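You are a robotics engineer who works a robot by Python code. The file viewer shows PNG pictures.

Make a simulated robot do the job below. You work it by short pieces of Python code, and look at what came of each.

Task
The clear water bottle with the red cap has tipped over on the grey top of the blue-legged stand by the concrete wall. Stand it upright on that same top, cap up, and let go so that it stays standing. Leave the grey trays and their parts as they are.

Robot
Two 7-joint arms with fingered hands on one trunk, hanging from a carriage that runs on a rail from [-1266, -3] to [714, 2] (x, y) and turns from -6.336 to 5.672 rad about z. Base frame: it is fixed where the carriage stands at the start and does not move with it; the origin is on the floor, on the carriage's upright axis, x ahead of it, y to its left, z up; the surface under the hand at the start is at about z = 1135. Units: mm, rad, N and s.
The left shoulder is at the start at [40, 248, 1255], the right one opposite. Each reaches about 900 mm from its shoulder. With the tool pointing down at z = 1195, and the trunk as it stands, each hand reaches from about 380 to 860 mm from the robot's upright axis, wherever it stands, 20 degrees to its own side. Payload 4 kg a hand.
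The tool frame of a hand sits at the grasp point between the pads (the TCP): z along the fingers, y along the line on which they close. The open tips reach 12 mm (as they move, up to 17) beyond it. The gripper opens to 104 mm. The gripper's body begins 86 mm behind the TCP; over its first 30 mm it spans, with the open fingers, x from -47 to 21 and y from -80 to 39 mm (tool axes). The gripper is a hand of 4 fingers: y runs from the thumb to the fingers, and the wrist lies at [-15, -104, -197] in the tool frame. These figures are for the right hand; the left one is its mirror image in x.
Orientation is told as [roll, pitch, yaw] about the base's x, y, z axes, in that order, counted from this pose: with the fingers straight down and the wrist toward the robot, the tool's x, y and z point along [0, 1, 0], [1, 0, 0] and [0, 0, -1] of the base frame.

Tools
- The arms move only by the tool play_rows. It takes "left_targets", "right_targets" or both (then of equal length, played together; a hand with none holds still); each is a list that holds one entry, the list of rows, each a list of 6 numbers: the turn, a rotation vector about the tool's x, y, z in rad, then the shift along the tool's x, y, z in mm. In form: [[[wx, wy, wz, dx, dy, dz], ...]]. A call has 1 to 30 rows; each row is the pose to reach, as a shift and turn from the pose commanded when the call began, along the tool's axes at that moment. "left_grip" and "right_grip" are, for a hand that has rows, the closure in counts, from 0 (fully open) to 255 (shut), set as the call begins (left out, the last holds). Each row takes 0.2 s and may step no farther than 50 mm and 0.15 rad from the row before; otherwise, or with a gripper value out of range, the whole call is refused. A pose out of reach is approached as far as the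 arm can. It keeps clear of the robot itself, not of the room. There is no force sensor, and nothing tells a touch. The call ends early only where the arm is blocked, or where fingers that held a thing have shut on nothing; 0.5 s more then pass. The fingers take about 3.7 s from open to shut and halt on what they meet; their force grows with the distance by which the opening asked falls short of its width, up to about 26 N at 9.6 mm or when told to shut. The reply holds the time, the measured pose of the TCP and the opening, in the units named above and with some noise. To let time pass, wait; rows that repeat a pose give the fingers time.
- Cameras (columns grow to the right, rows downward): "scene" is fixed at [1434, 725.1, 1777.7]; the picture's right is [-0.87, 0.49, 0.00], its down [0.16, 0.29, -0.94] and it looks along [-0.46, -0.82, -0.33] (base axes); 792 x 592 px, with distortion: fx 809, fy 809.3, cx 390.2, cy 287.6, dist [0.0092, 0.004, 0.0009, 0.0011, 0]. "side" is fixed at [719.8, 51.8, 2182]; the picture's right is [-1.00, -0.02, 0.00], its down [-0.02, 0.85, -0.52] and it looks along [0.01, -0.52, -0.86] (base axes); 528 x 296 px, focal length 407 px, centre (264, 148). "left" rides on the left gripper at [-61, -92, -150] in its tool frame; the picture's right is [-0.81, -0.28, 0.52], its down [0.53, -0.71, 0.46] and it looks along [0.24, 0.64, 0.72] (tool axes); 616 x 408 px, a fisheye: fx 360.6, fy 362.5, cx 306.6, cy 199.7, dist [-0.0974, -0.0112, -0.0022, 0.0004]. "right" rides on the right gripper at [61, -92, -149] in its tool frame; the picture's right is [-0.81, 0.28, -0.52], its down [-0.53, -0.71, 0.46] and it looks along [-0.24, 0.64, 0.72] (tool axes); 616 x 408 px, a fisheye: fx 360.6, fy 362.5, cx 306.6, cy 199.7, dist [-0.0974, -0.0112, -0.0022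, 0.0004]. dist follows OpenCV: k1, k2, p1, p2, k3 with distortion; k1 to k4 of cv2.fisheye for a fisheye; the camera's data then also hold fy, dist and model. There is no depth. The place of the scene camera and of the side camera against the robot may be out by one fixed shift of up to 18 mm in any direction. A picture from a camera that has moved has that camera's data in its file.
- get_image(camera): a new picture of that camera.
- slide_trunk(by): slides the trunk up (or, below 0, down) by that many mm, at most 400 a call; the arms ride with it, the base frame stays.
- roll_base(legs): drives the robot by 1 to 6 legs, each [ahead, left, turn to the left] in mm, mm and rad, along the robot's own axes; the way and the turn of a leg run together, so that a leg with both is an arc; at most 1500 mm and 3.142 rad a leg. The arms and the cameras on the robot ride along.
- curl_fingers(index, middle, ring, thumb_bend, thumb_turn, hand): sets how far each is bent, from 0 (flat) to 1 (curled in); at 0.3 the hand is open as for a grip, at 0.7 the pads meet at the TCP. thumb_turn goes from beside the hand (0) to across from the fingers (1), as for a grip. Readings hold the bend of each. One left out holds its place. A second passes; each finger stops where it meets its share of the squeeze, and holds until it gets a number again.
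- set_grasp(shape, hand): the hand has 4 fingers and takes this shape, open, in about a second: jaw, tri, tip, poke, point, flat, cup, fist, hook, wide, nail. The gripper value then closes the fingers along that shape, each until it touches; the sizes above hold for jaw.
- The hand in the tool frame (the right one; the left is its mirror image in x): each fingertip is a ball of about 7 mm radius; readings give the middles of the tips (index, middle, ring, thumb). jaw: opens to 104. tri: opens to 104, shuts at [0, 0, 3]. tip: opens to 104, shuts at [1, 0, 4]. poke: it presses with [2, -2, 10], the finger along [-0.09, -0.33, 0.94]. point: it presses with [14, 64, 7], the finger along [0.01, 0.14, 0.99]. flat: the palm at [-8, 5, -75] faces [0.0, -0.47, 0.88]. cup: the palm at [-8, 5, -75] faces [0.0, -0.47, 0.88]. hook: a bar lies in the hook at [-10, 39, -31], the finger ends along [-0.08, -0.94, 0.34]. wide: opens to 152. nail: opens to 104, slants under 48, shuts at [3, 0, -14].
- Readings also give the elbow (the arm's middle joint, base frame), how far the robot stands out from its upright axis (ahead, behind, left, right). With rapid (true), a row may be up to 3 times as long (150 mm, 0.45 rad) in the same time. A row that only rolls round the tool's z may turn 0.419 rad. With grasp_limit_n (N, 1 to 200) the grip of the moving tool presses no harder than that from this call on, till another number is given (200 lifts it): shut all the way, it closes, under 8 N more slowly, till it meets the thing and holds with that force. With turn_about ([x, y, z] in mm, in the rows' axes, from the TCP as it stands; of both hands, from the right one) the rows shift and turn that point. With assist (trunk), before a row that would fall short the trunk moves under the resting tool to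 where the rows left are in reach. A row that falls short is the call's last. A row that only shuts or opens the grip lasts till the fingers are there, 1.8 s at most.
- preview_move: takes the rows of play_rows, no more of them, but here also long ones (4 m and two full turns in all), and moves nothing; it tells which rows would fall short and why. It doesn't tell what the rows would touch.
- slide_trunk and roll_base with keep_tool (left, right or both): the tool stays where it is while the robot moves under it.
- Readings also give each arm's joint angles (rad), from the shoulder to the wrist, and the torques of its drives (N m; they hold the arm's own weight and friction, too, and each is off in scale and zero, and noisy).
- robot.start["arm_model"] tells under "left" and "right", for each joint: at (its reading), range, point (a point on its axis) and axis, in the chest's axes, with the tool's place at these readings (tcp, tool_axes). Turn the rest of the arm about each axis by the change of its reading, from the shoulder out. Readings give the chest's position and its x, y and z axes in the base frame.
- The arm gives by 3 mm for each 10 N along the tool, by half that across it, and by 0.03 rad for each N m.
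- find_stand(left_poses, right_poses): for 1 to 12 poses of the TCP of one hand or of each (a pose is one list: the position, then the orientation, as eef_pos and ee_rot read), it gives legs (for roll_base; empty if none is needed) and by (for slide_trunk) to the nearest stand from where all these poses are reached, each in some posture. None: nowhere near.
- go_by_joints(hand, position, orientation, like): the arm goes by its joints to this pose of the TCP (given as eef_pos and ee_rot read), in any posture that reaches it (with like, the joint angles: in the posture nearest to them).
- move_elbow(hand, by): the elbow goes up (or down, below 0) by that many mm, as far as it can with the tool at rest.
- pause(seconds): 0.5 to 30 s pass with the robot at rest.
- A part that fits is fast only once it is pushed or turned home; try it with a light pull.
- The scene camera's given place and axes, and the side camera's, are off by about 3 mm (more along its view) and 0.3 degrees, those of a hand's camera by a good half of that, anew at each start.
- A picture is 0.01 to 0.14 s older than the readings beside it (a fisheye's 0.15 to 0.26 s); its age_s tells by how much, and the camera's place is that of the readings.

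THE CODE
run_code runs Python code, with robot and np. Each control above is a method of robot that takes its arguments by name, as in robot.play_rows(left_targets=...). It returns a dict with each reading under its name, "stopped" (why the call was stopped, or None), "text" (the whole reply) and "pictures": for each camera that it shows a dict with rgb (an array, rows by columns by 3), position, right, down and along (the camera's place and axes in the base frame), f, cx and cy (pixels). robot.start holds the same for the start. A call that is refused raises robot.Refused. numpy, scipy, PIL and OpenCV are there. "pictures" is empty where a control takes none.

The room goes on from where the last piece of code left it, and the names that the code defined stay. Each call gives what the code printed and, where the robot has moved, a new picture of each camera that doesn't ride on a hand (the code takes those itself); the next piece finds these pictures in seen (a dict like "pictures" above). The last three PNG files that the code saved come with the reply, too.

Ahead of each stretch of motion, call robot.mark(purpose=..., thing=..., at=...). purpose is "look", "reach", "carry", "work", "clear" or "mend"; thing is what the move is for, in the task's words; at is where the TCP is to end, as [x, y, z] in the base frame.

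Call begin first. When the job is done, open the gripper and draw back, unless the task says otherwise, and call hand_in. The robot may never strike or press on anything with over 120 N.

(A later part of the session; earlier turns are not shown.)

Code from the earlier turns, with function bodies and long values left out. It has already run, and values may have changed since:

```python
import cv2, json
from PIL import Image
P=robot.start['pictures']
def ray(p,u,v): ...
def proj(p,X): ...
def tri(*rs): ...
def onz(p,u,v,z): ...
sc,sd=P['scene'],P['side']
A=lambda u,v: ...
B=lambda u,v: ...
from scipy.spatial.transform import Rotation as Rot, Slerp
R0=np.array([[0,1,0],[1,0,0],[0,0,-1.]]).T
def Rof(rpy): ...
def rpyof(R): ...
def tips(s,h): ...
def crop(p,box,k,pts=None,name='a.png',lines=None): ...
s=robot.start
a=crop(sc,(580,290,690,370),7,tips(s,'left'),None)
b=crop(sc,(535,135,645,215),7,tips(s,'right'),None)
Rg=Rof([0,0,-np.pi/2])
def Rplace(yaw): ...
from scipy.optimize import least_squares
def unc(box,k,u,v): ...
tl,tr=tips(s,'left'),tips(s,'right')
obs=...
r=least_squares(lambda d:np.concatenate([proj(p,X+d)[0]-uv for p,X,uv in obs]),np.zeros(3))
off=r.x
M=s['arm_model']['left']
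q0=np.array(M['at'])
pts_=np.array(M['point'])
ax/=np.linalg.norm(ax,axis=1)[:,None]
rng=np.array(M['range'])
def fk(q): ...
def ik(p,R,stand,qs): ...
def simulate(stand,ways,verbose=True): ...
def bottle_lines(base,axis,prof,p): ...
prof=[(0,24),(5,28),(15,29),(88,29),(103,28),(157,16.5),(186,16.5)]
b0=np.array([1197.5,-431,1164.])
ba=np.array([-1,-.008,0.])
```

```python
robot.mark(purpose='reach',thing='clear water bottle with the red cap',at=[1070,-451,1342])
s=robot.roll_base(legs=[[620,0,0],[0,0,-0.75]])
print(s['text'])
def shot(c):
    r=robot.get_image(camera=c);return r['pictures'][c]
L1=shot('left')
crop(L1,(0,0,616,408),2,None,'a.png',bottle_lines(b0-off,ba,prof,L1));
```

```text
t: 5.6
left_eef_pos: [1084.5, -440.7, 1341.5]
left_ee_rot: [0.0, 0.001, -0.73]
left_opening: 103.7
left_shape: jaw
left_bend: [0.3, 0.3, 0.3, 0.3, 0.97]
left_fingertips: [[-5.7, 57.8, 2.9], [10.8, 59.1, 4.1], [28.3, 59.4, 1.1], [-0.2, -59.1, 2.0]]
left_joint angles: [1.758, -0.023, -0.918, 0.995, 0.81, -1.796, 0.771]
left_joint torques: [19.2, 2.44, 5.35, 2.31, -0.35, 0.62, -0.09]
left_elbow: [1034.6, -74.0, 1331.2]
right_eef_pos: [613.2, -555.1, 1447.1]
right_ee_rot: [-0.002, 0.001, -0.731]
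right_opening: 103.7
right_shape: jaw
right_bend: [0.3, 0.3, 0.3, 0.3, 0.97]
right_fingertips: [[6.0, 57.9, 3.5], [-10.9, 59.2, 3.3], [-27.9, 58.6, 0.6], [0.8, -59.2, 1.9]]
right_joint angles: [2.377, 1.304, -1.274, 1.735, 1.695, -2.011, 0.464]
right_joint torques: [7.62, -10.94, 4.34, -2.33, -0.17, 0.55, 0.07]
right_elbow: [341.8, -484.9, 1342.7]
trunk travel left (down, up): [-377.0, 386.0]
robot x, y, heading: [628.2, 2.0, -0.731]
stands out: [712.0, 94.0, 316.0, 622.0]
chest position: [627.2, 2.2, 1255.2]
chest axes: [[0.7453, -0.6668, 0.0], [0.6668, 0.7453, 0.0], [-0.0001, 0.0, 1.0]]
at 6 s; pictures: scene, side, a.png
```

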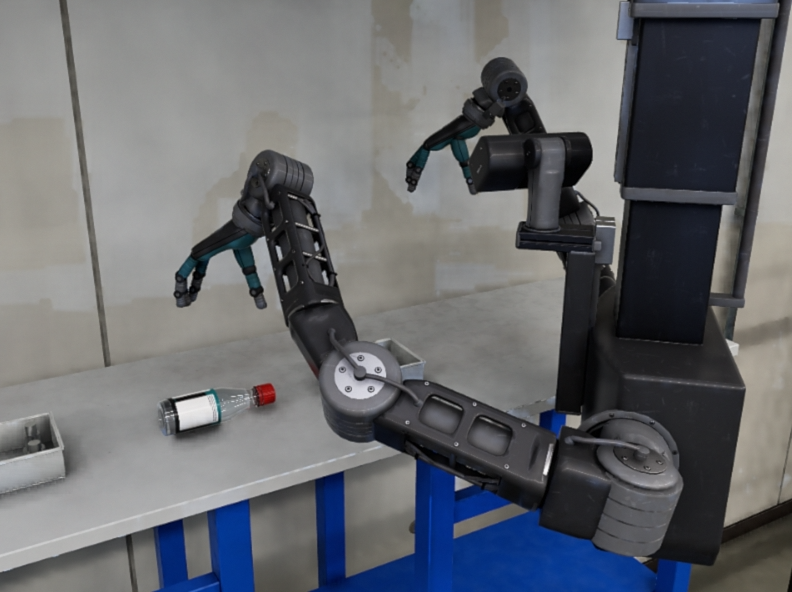

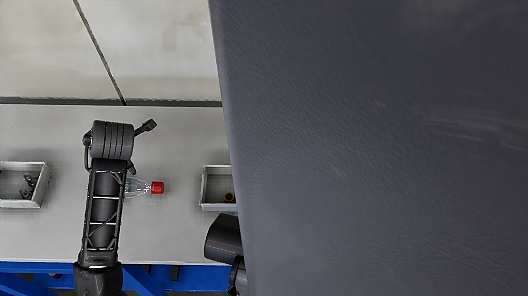

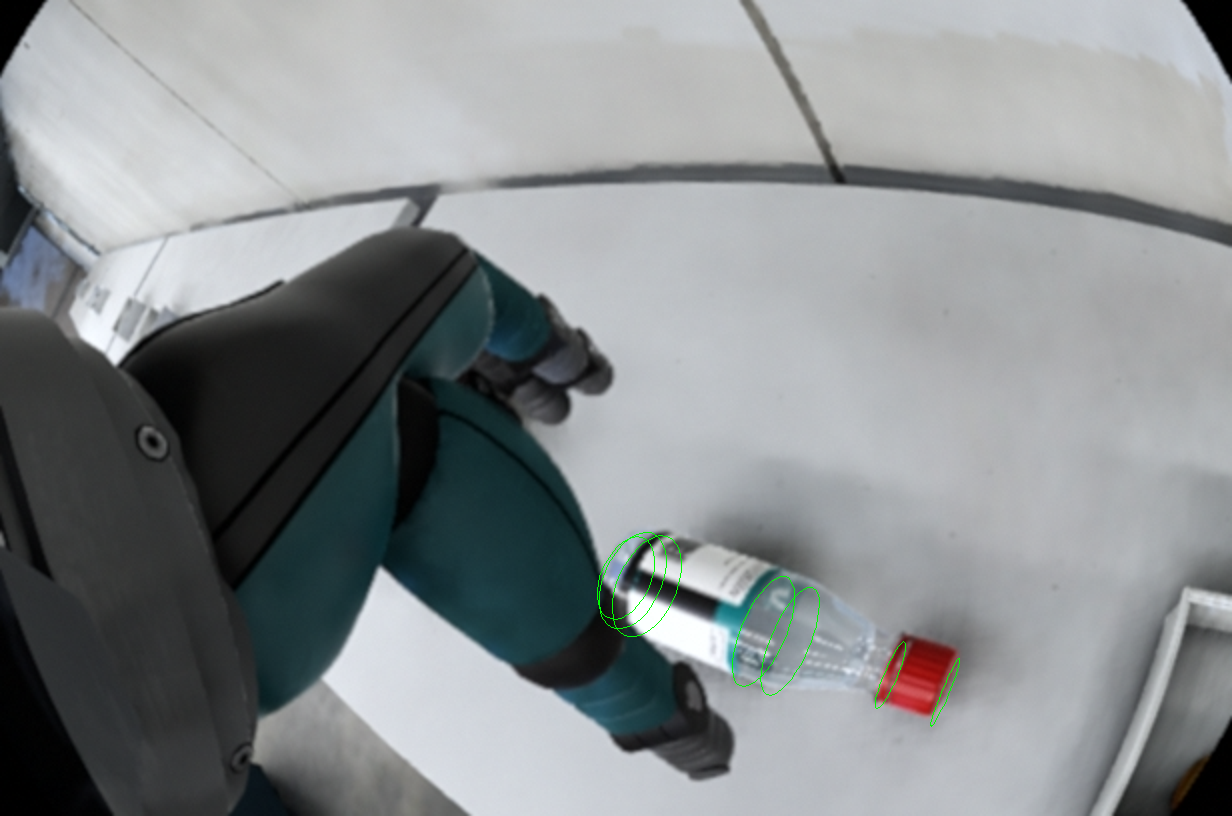

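```python
def pose(s): return np.array(s['left_eef_pos']),Rof(s['left_ee_rot'])
def rows_of(p0,R0_,path):
    return [[*map(float,Rot.from_matrix(R0_.T@R).as_rotvec()),*map(float,R0_.T@(p-p0))] for p,R in path]
def ease(t): return 0.35*t+0.65*(3*t*t-2*t**3)
def seg(p0,Ra,p1,Rb,n):
    sl=Slerp([0,1],Rot.from_matrix([Ra,Rb]))
    return [(p0+(p1-p0)*ease(t),sl(min(1,ease(t))).as_matrix()) for t in np.linspace(0,1,n+1)[1:]]
def show(s):
    print('stopped',s['stopped'])
    for k in s:
        if k.startswith('left_') or k in('t','chest position'): print(k,s[k])
p,R=pose(s)
Rg=Rof([0,0,-np.pi/2+0.015]);p1=np.array([1119,-443,1235.])
rows=rows_of(p,R,seg(p,R,p1,Rg,9))
print(robot.preview_move(left_targets=[rows])['text'])
robot.mark(purpose='reach',thing='clear water bottle with the red cap',at=[1119,-443,1164])
s=robot.play_rows(left_targets=[rows]);show(s)
L2=shot('left')
crop(L2,(0,0,616,408),2,tips(s,'left'),'a.png',bottle_lines(b0-off,ba,prof,L2));
crop(L1,(280,250,500,380),5,None,'b.png');
```

```text
every row is in reach
left fingertips at the last pose, as now bent (base frame): [[1114.0, -501.0, 1232.0], [1131.0, -502.0, 1231.0], [1148.0, -502.0, 1235.0], [1119.0, -384.0, 1233.0]]
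stopped None
t 7.8
left_eef_pos [1121.1, -442.2, 1234.8]
left_ee_rot [0.001, -0.001, -1.555]
left_opening 103.7
left_shape jaw
left_bend [0.3, 0.3, 0.3, 0.3, 0.97]
left_fingertips [[-5.7, 57.8, 2.9], [10.8, 59.1, 4.1], [28.3, 59.4, 1.1], [-0.2, -59.1, 2.0]]
left_joint angles [1.508, 0.148, -0.853, 1.065, 1.157, -1.492, -0.058]
left_joint torques [20.44, 1.03, 5.51, 3.92, -0.05, 0.56, 0.03]
left_elbow [1080.6, -38.6, 1256.2]
chest position [627.2, 2.2, 1255.2]
at 8 s; pictures: scene, side, a.png, b.png
```

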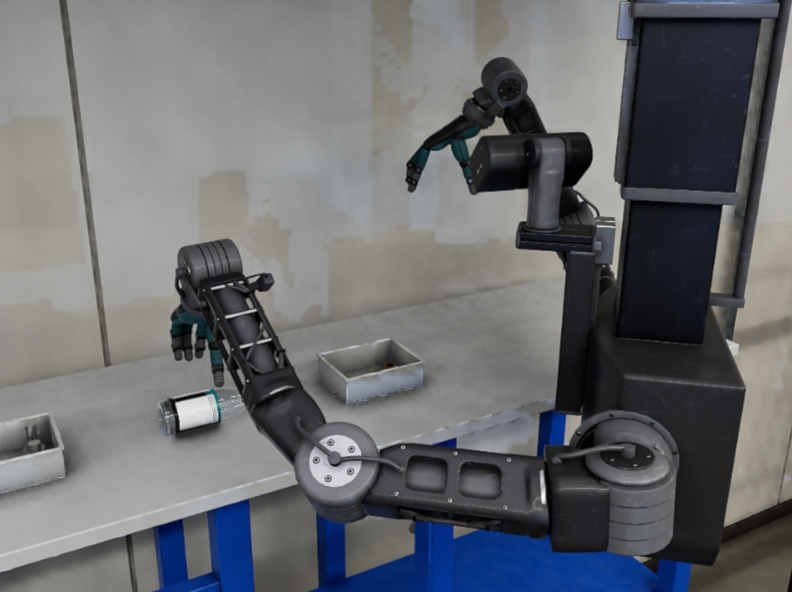

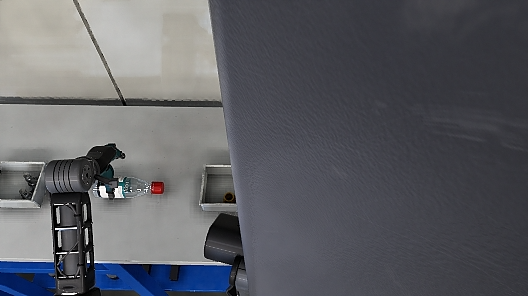

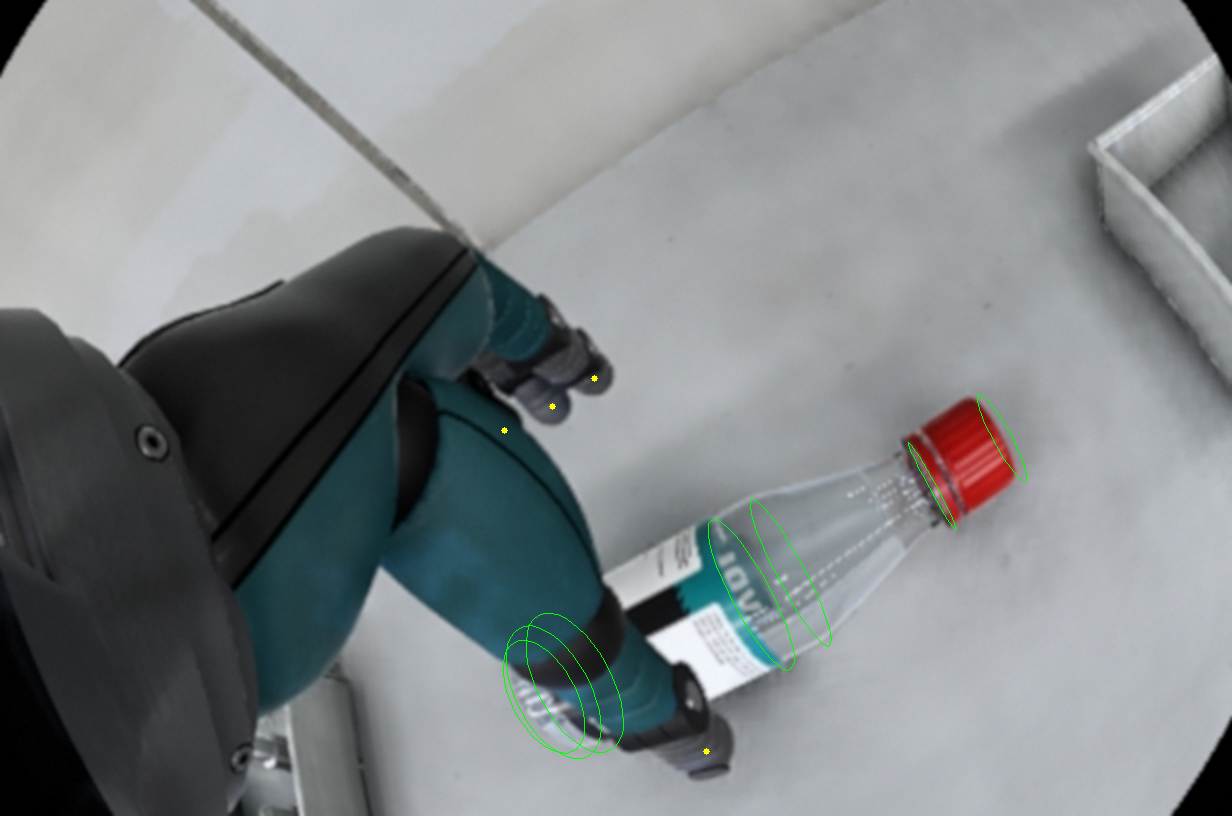

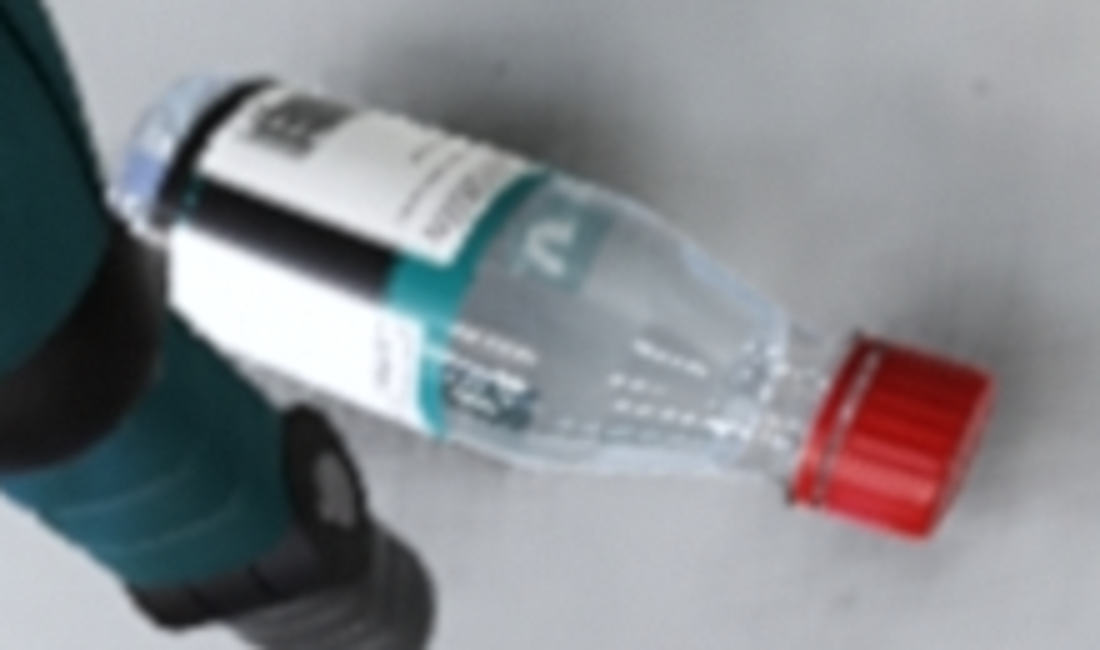

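```python
def redmask(p):
    a=p['rgb'].astype(int)
    m=((a[...,0]-np.maximum(a[...,1],a[...,2])>45)&(a[...,0]>1.5*a[...,1])&(abs(a[...,1]-a[...,2])<25)).astype(np.uint8)
    n,lab,st,cen=cv2.connectedComponentsWithStats(cv2.morphologyEx(m,cv2.MORPH_CLOSE,np.ones((5,5),np.uint8)))
    i=1+np.argmax(st[1:,4]);return lab==i,cen[i],st[i]
def fix(p):
    q=dict(p);q['position']=np.array(p['position'])-off;return q
R2=shot('right')
cams={'L1':L1,'L2':L2,'sc':fix(sc),'sd':fix(sd),'R0':P['right']}
rs={}
for k,p in cams.items():
    m,c,st=redmask(p);print(k,c,st);rs[k]=ray(p,*c)
print(tri(*rs.values()));print(tri(rs['L1'],rs['L2']));print(tri(rs['L1'],rs['L2'],rs['R0']));print(tri(rs['L2'],rs['sc']))
crop(fix(seen['scene']),(140,300,290,450),6,tips(s,'left'),'a.png')
crop(R2,(0,0,616,408),2,None,'b.png',bottle_lines(b0-off,ba,prof,R2));
```

```text
L1 [458.08 337.62] [ 438  319   41   39 1083]
L2 [481.99 228.64] [ 454  200   54   62 1967]
sc [265.9  393.32] [256 383  20  22 328]
sd [156.88 187.49] [151 182  13  12 145]
R0 [325.78  73.11] [319  66  15  16 180]
(array([1028.75, -441.76, 1165.78]), [np.float64(3.5158494704465144), np.float64(1.6747350238319458), np.float64(2.4958041541287908), np.float64(0.8510206064980479), np.float64(4.837045070473821)])
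(array([1029.9 , -443.33, 1168.43]), [np.float64(1.2132570150930428), np.float64(1.2132570150926492)])
(array([1029.83, -442.28, 1163.27]), [np.float64(2.804708126199109), np.float64(2.5814095029508484), np.float64(4.300173057265248)])
(array([1027.95, -442.51, 1167.53]), [np.float64(1.0008034608425806), np.float64(1.0008034608422987)])
at 8 s; pictures: a.png, b.png
```

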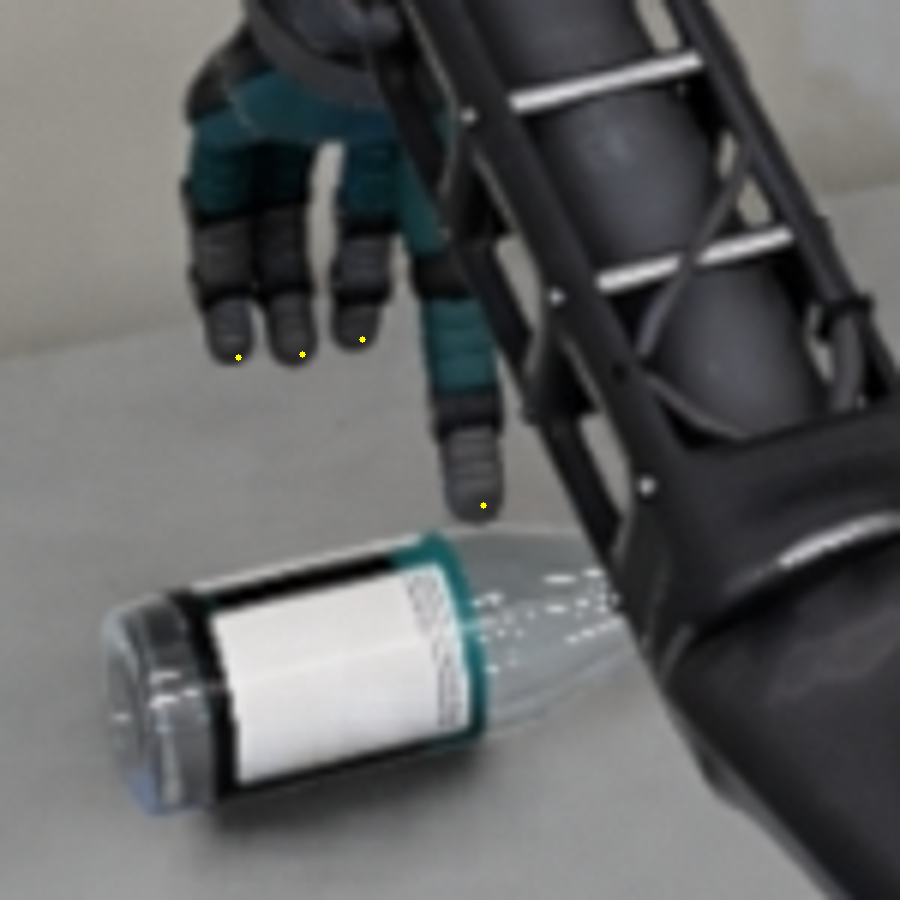

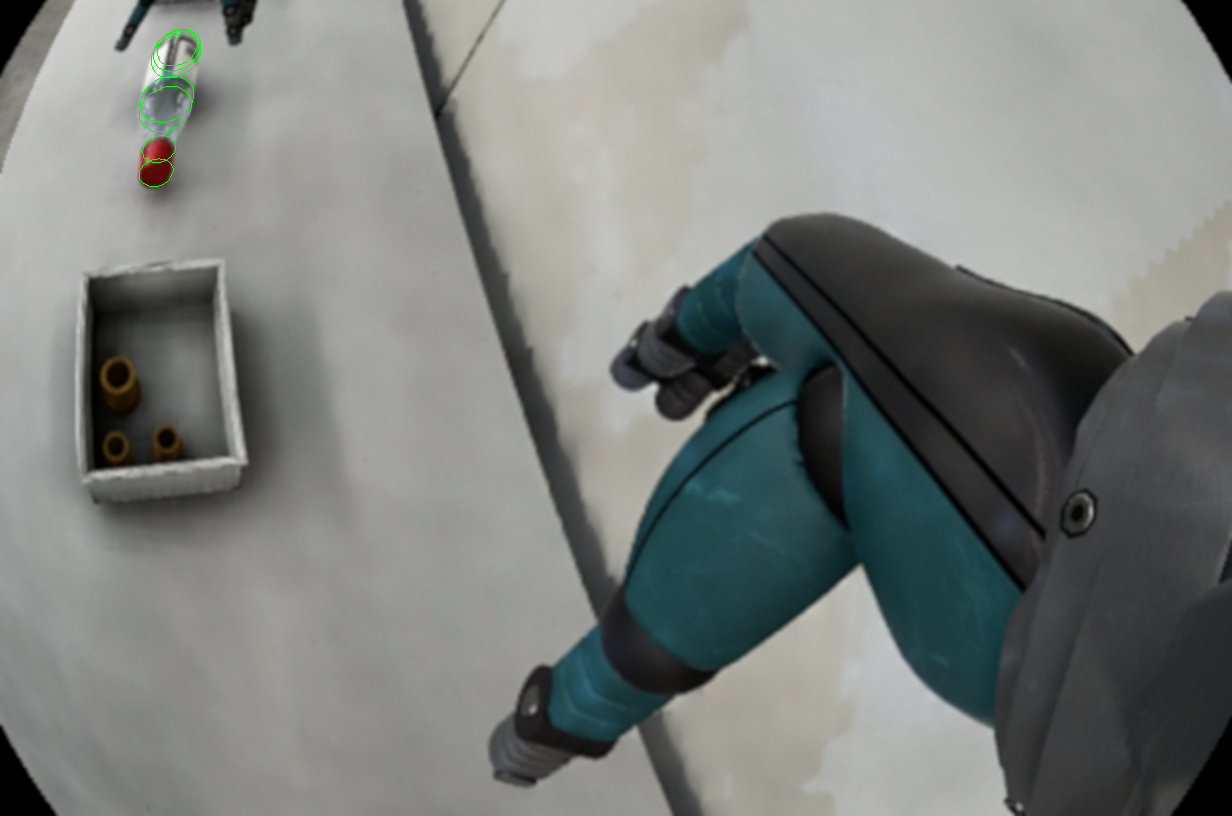

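```python
p,R=pose(s)
Rg=Rof([0,0,-np.pi/2+0.012]);pg=np.array([1123,-441.7,1165.])
robot.mark(purpose='reach',thing='clear water bottle with the red cap',at=pg.tolist())
s=robot.play_rows(left_targets=[rows_of(p,R,seg(p,R,pg,Rg,5))],left_grip=35);show(s)
s_before=s
if s['stopped'] is None and np.linalg.norm(pose(s)[0]-pg)<4:
    s=robot.play_rows(left_targets=[[[0,0,0,0,0,0]]],left_grip=255,grasp_limit_n=16);show(s)
L3=shot('left');R3=shot('right')
bb=np.array([1202,-441,1166.]);prof=[(0,24),(5,28),(15,29),(88,29),(103,28),(158,16.5),(185,16.)]
crop(L3,(0,0,616,408),2,tips(s,'left'),'a.png',bottle_lines(bb,ba,prof,L3));
crop(R3,(30,0,150,110),7,tips(s,'left'),'b.png');
```

```text
stopped None
t 9.2
left_eef_pos [1120.8, -442.7, 1165.3]
left_ee_rot [0.003, -0.002, -1.562]
left_opening 89.5
left_shape jaw
left_bend [0.35, 0.36, 0.35, 0.35, 0.98]
left_fingertips [[-6.1, 52.3, 3.8], [10.8, 51.1, 4.2], [27.4, 53.9, -0.4], [0.1, -53.1, 3.7]]
left_joint angles [1.377, 0.204, -0.901, 1.173, 1.131, -1.405, -0.042]
left_joint torques [20.37, -0.52, 6.31, 2.96, 0.12, 0.66, -0.04]
left_elbow [1089.9, -22.0, 1211.3]
chest position [627.1, 2.2, 1255.5]
stopped None
t 11.5
left_eef_pos [1120.3, -443.2, 1165.1]
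left_ee_rot [0.003, -0.002, -1.562]
left_opening 46.8
left_shape jaw
left_bend [0.53, 0.53, 0.54, 0.5, 0.99]
left_fingertips [[-5.9, 29.2, 3.3], [11.0, 29.0, 3.7], [27.4, 28.3, -0.6], [-0.7, -35.8, 3.1]]
left_joint angles [1.379, 0.204, -0.901, 1.173, 1.133, -1.405, -0.042]
left_joint torques [20.61, -0.01, 6.53, 3.56, 0.08, 0.81, -0.05]
left_elbow [1089.5, -21.4, 1212.8]
chest position [627.2, 2.2, 1255.5]
at 12 s; pictures: scene, side, a.png, b.png
```

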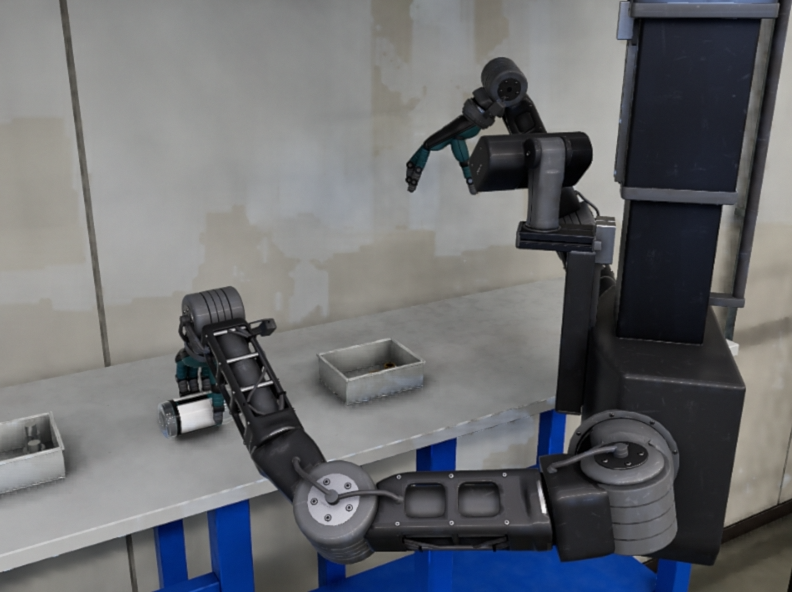

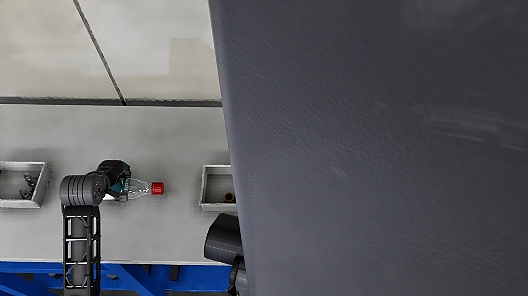

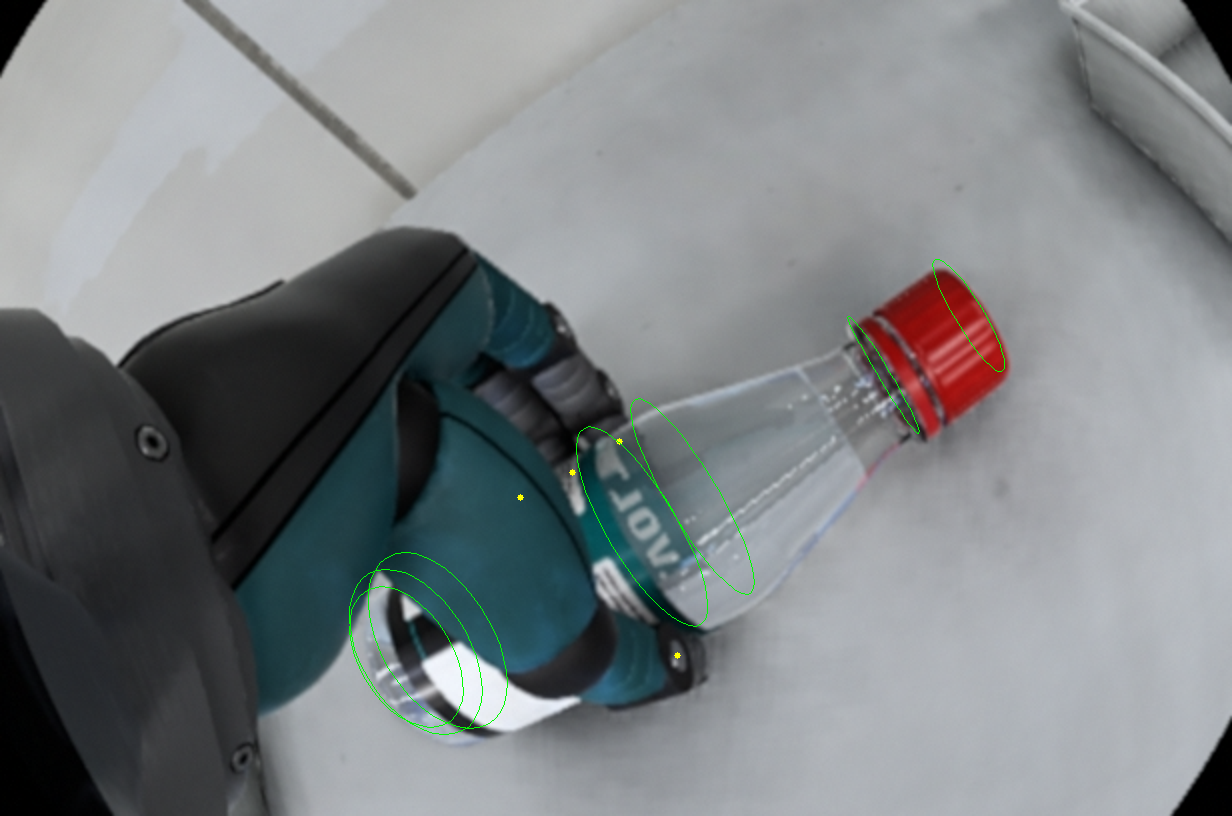

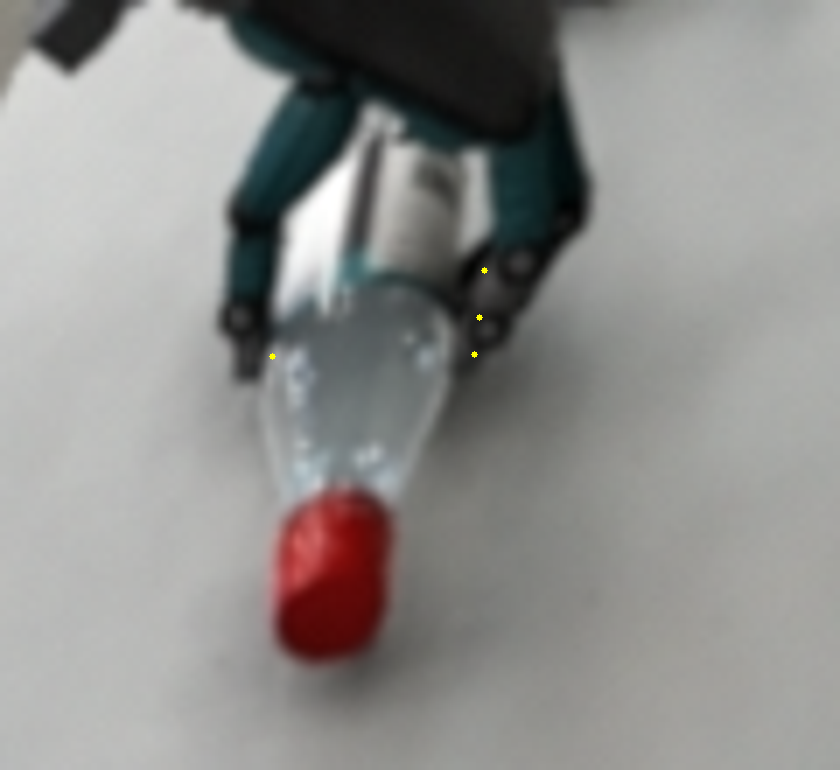

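```python
p,R=pose(s)
Rp=Rplace(1.35);ph=np.array([1120,-405,1243.])
sl=Slerp([0,1],Rot.from_matrix([R,Rp]))
N=22;path=[]
for i in range(1,N+1):
    tr_=ease(max(0,(i-3)/(N-3)))
    z=np.interp(i,[0,1,2,3,4,6,8,10,13,17,22],[p[2],1171,1182,1196,1210,1234,1250,1258,1260,1254,ph[2]])
    pp=p+(ph-p)*tr_;pp[2]=z
    path.append((pp,sl(min(tr_,1)).as_matrix()))
q=np.array(s['left_joint angles']);stand=(627.2,-0.73,1255.5);Rl=R
for pp,RR in path:
    q,e,J=ik(pp,RR,stand,q);a=RR[:,0]
    low=pp[2]+82*a[2]-29*np.sqrt(1-min(1,a[2]**2))
    print(pp.round(),'step %.3f low %.0f'%(Rot.from_matrix(Rl.T@RR).magnitude(),low-1136),'wrist',J[5].round(),'elbow',J[3].round(),q);Rl=RR
rows=rows_of(p,R,path)
print(robot.preview_move(left_targets=[rows])['text'])
```

```text
[1120. -443. 1171.] step 0.000 low 6 wrist [1134. -338. 1368.] elbow [1090.  -23. 1215.] [ 1.39  0.21 -0.9   1.18  1.14 -1.41 -0.04]
[1120. -443. 1182.] step 0.000 low 17 wrist [1134. -338. 1379.] elbow [1090.  -26. 1222.] [ 1.41  0.2  -0.89  1.16  1.14 -1.43 -0.04]
[1120. -443. 1196.] step 0.000 low 31 wrist [1134. -338. 1393.] elbow [1088.  -28. 1230.] [ 1.43  0.19 -0.88  1.14  1.15 -1.44 -0.04]
[1120. -442. 1210.] step 0.047 low 43 wrist [1137. -332. 1404.] elbow [1090.  -27. 1233.] [ 1.44  0.2  -0.86  1.15  1.16 -1.44 -0.01]
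[1120. -441. 1222.] step 0.066 low 51 wrist [1142. -323. 1411.] elbow [1092.  -23. 1233.] [ 1.44  0.21 -0.84  1.17  1.17 -1.44  0.04]
[1120. -439. 1234.] step 0.083 low 58 wrist [1146. -313. 1417.] elbow [1096.  -18. 1230.] [ 1.42  0.23 -0.8   1.19  1.18 -1.42  0.1 ]
[1120. -438. 1242.] step 0.097 low 61 wrist [1151. -300. 1416.] elbow [1100.  -10. 1222.] [ 1.4   0.25 -0.77  1.24  1.18 -1.39  0.17]
[1120. -435. 1250.] step 0.110 low 63 wrist [1155. -286. 1413.] elbow [1103.   -1. 1212.] [ 1.36  0.27 -0.73  1.29  1.18 -1.36  0.26]
[1120. -433. 1254.] step 0.120 low 61 wrist [1158. -272. 1405.] elbow [1106.    9. 1197.] [ 1.31  0.3  -0.7   1.36  1.17 -1.31  0.36]
[1120. -431. 1258.] step 0.128 low 59 wrist [1158. -257. 1394.] elbow [1108.   20. 1181.] [ 1.25  0.33 -0.66  1.43  1.15 -1.26  0.47]
[1120. -428. 1259.] step 0.133 low 53 wrist [1157. -243. 1379.] elbow [1108.   31. 1162.] [ 1.19  0.35 -0.62  1.5   1.11 -1.21  0.59]
[1120. -425. 1259.] step 0.136 low 49 wrist [1153. -230. 1362.] elbow [1105.   42. 1142.] [ 1.11  0.37 -0.58  1.57  1.06 -1.15  0.71]
[1120. -423. 1260.] step 0.138 low 45 wrist [1148. -218. 1346.] elbow [1100.   51. 1122.] [ 1.04  0.38 -0.54  1.65  1.   -1.09  0.84]
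[1120. -420. 1258.] step 0.136 low 40 wrist [1139. -208. 1327.] elbow [1091.   58. 1101.] [ 0.96  0.37 -0.51  1.71  0.92 -1.03  0.97]
[1120. -418. 1257.] step 0.133 low 36 wrist [1130. -200. 1309.] elbow [1080.   63. 1079.] [ 0.88  0.36 -0.47  1.77  0.83 -0.99  1.1 ]
[1120. -415. 1256.] step 0.128 low 33 wrist [1119. -194. 1293.] elbow [1065.   64. 1059.] [ 0.8   0.33 -0.43  1.83  0.72 -0.96  1.22]
[1120. -413. 1254.] step 0.120 low 31 wrist [1107. -191. 1278.] elbow [1048.   63. 1040.] [ 0.73  0.28 -0.4   1.87  0.61 -0.93  1.33]
[1120. -411. 1252.] step 0.110 low 29 wrist [1095. -189. 1264.] elbow [1028.   60. 1023.] [ 0.66  0.23 -0.37  1.91  0.51 -0.91  1.42]
[1120. -409. 1250.] step 0.097 low 28 wrist [1084. -188. 1252.] elbow [1009.   56. 1009.] [ 0.61  0.18 -0.35  1.94  0.41 -0.9   1.5 ]
[1120. -407. 1247.] step 0.083 low 27 wrist [1075. -188. 1243.] elbow [990.  51. 997.] [ 0.56  0.13 -0.33  1.96  0.33 -0.88  1.56]
[1120. -406. 1245.] step 0.066 low 26 wrist [1067. -189. 1235.] elbow [974.  47. 989.] [ 0.52  0.09 -0.32  1.97  0.26 -0.87  1.6 ]
[1120. -405. 1243.] step 0.047 low 25 wrist [1061. -190. 1229.] elbow [962.  44. 984.] [ 0.5   0.05 -0.31  1.98  0.21 -0.86  1.63]
every row is in reach
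left fingertips at the last pose, as now bent (base frame): [[1149.0, -415.0, 1249.0], [1148.0, -415.0, 1232.0], [1148.0, -410.0, 1215.0], [1085.0, -400.0, 1245.0]]
at 12 s; pictures: scene, side
```

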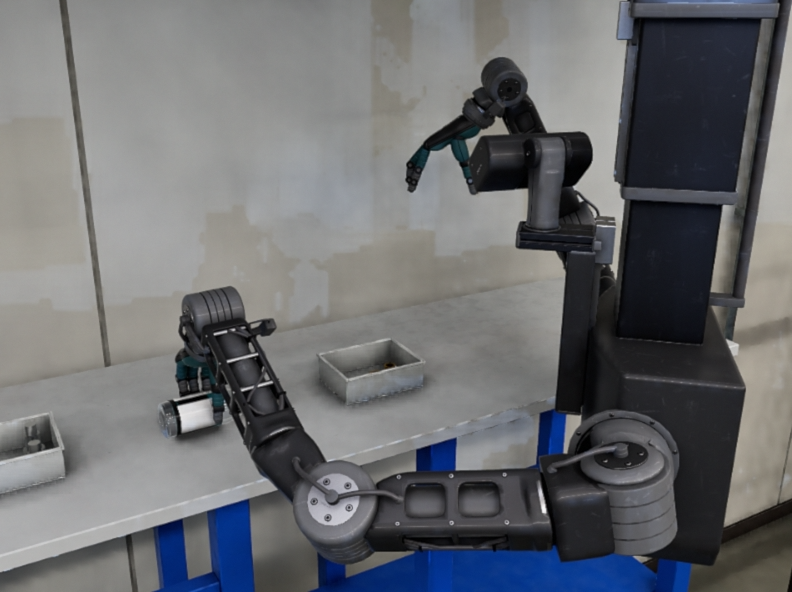

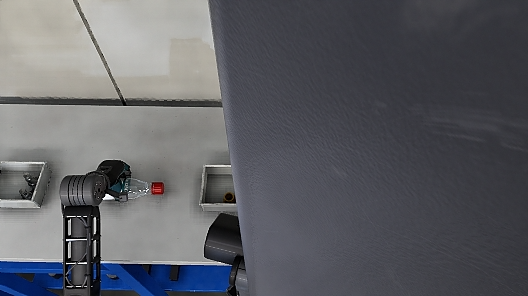

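```python
robot.mark(purpose='carry',thing='clear water bottle with the red cap',at=[1120,-405,1218])
s=robot.play_rows(left_targets=[rows]);show(s)
L4=shot('left');R4=shot('right');S4=shot('scene');D4=shot('side')
p,R=pose(s)
bt=np.array([82,-3.5,-1.]);at_=np.array([-1,0,0.])
crop(L4,(0,0,616,408),2,tips(s,'left'),'a.png',bottle_lines(p+R@bt,R@at_,prof,L4));
crop(fix(S4),(150,290,310,460),6,tips(s,'left'),'b.png',bottle_lines(p+R@bt,R@at_,prof,L4));
a=crop(R4,(10,0,130,110),7,tips(s,'left'),None,bottle_lines(p+R@bt,R@at_,prof,L4));
b=crop(fix(D4),(60,130,180,240),7,tips(s,'left'),None,bottle_lines(p+R@bt,R@at_,prof,L4));
Image.fromarray(np.hstack([a,b])).save('c.png')
print(redmask(L3)[1:],redmask(L4)[1:])
```

```text
stopped stopped in row 7 (left hand): the held thing left the tool; the commanded pose is now the measured one
t 13.2
left_eef_pos [1121.5, -438.1, 1235.1]
left_ee_rot [-0.151, -0.105, -1.435]
left_opening 18.1
left_shape jaw
left_bend [0.65, 0.62, 0.6, 0.63, 1.0]
left_fingertips [[-5.8, 13.8, 3.2], [11.2, 17.2, 4.5], [27.0, 19.9, 0.7], [-0.6, -16.1, 2.6]]
left_joint angles [1.417, 0.223, -0.787, 1.192, 1.169, -1.419, 0.11]
left_joint torques [20.5, 0.09, 5.97, 3.27, 0.09, 0.87, -0.03]
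left_elbow [1094.7, -18.6, 1226.1]
chest position [627.3, 2.2, 1255.5]
(array([470.03, 173.59]), array([ 431,  135,   74,   83, 3514], dtype=int32)) (array([470.04, 207.9 ]), array([ 446,  183,   46,   53, 1591], dtype=int32))
at 13 s; pictures: scene, side, a.png, b.png, c.png
```

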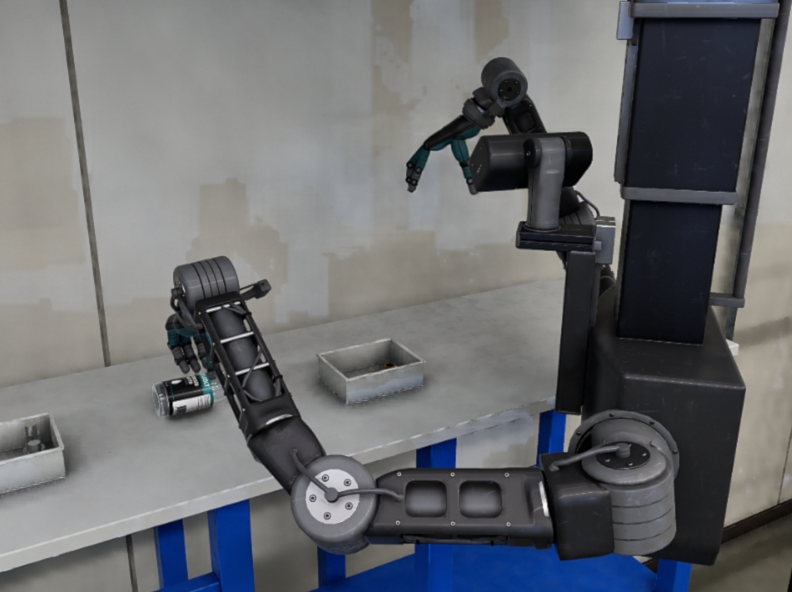

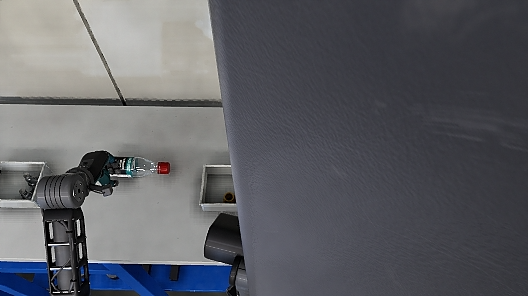

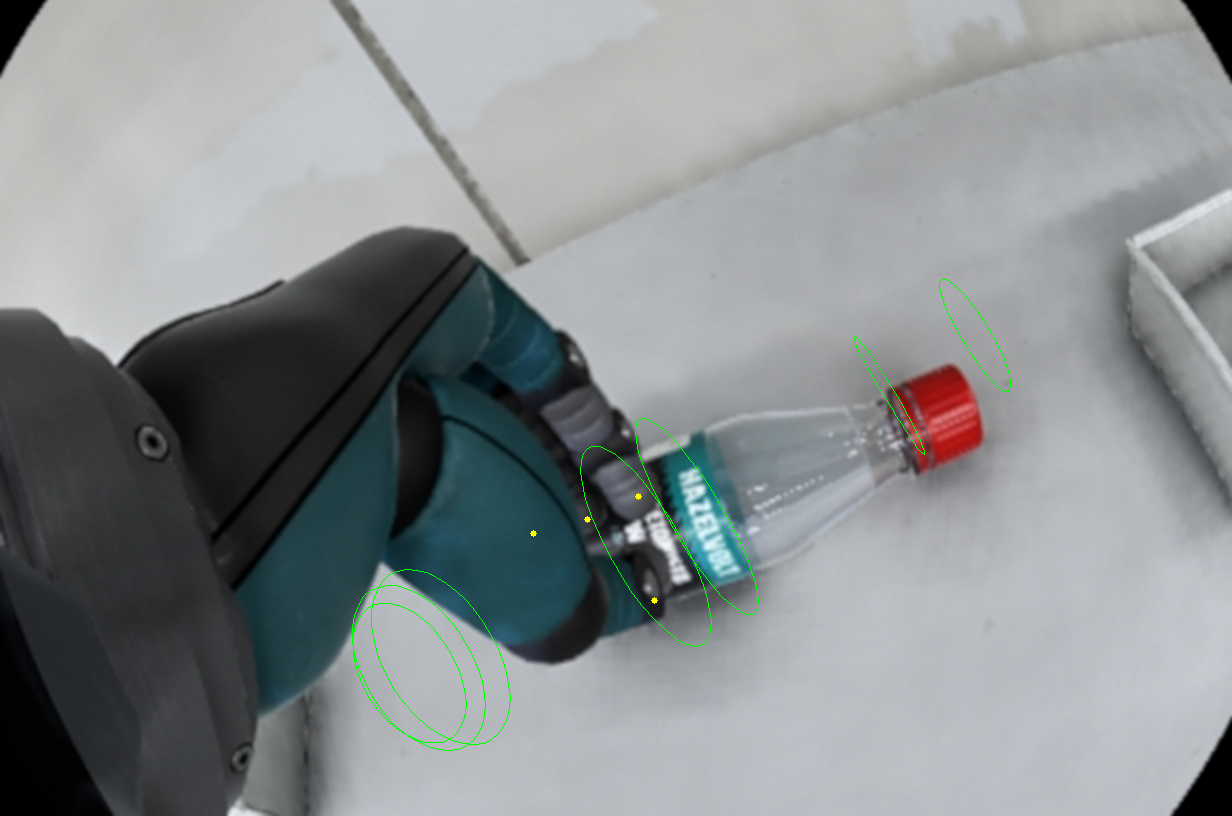

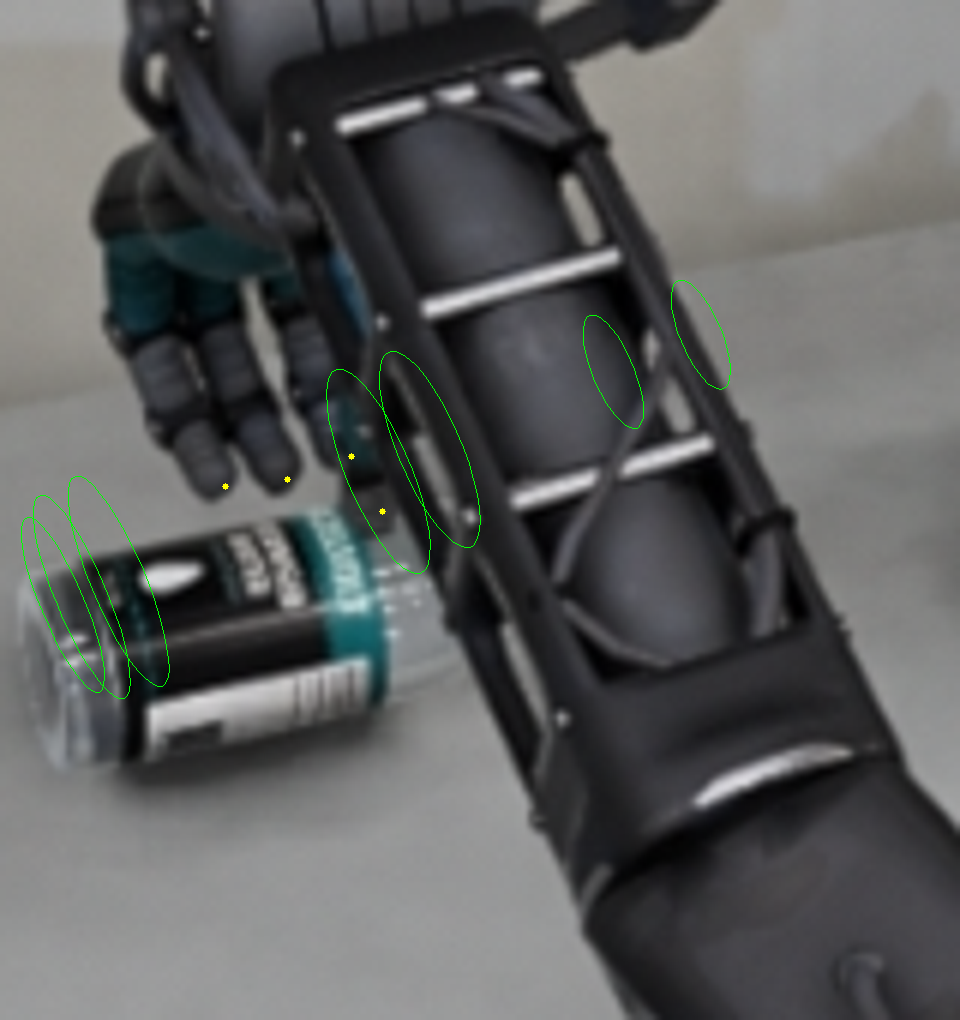

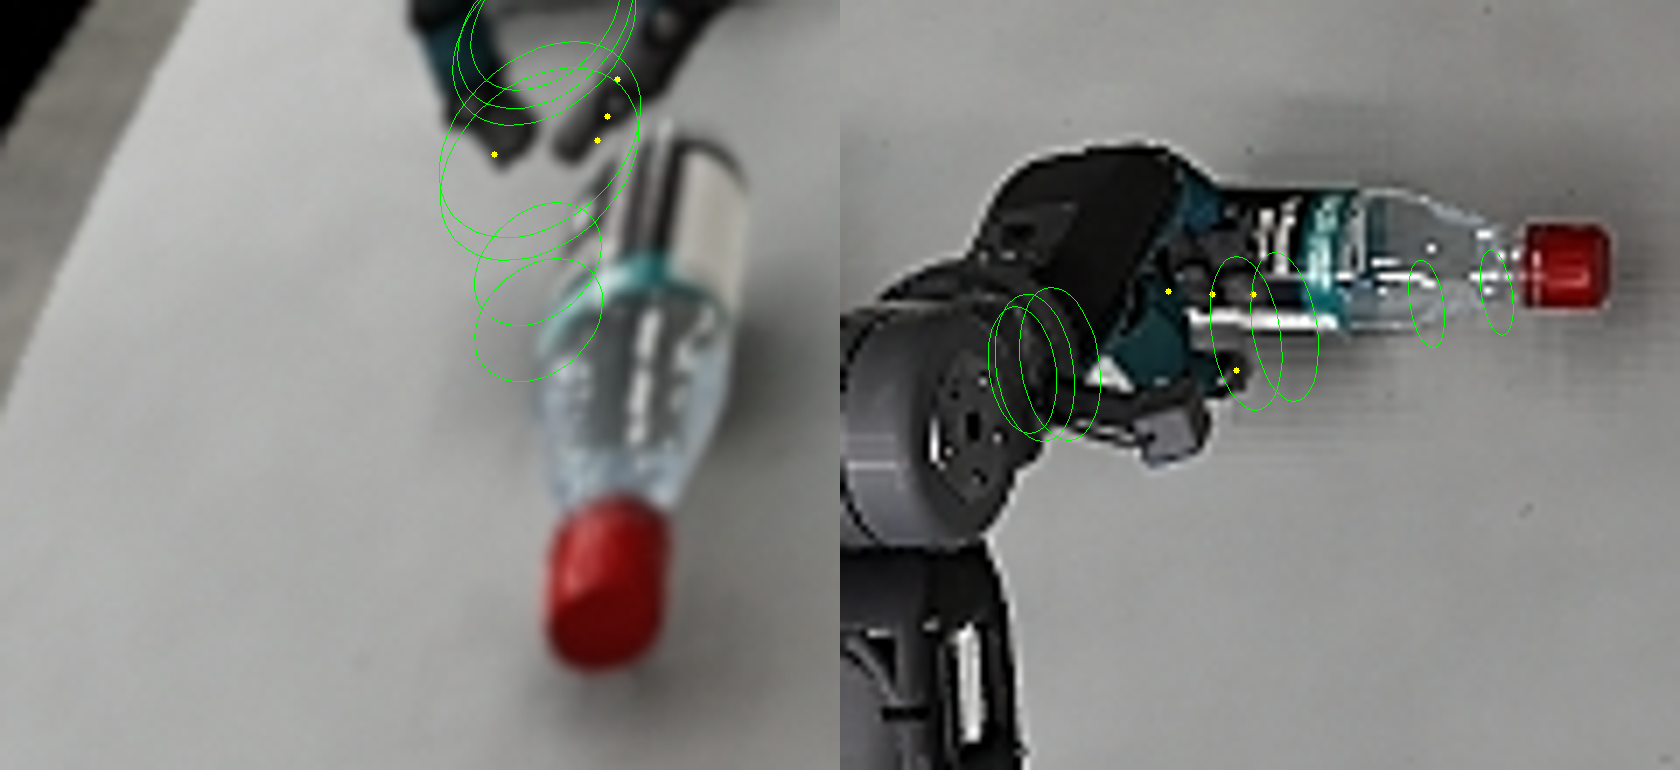

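```python
r5=robot.get_image(camera='left');L5=r5['pictures']['left'];print(r5['text'][:600])
R5=shot('right');S5=shot('scene');D5=shot('side')
for a,b in((L4,L5),(R4,R5),(D4,D5)): print(redmask(a)[1],redmask(b)[1])
rs=[ray(p_,*redmask(p_)[1]) for p_ in (L5,R5,fix(D5))]
print(tri(*rs))
for p_ in (L5,R5,fix(D5)): print(onz(p_,*redmask(p_)[1],1165))
h=lambda u,v:((u+.5)/2-.5,(v+.5)/2-.5)
print('speck1',tri(ray(L2,*h(987,305)),ray(L3,*h(959,187)),ray(L1,*h(991,472))))
print('speck2',tri(ray(L2,*h(670,240)),ray(L3,*h(598,152)),ray(L4,*h(713,274))))
print('tray foot',tri(ray(L2,*h(1105,222)),ray(L3,*h(1093,107)),ray(L4,*h(1132,311)),ray(fix(sc),320,378)))
crop(L5,(0,0,616,408),2,None,'a.png');
crop(L3,(220,130,400,380),4,None,'b.png');
a=crop(R3,(45,0,125,70),12,None,None);a=(255*(a/255.)**.55).astype(np.uint8);Image.fromarray(a).save('c.png')
```

```text
taken
[470.04 207.9 ] [402.71  93.97]
[96.06 82.91] [186.91  83.2 ]
[163.16 168.  ] [170.82 124.52]
(array([1018.73, -649.41, 1168.26]), [np.float64(0.24356194954900645), np.float64(1.1629775891541974), np.float64(1.3881009303342087)])
[1017.86 -653.76 1165.  ]
[1021.08 -649.7  1165.  ]
[1020.29 -653.25 1165.  ]
speck1 (array([1001.45, -503.29, 1171.4 ]), [np.float64(20.76855163256656), np.float64(25.471373096961905), np.float64(45.86877354784057)])
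speck2 (array([1085.35, -656.01, 1130.82]), [np.float64(1.8340231391303796), np.float64(0.8384968275867322), np.float64(2.6475640186409617)])
tray foot (array([ 900.03, -505.8 , 1137.96]), [np.float64(2.155408503513875), np.float64(5.790714683455018), np.float64(7.206152179311247), np.float64(0.8331180764858919)])
at 16 s; pictures: a.png, b.png, c.png
```

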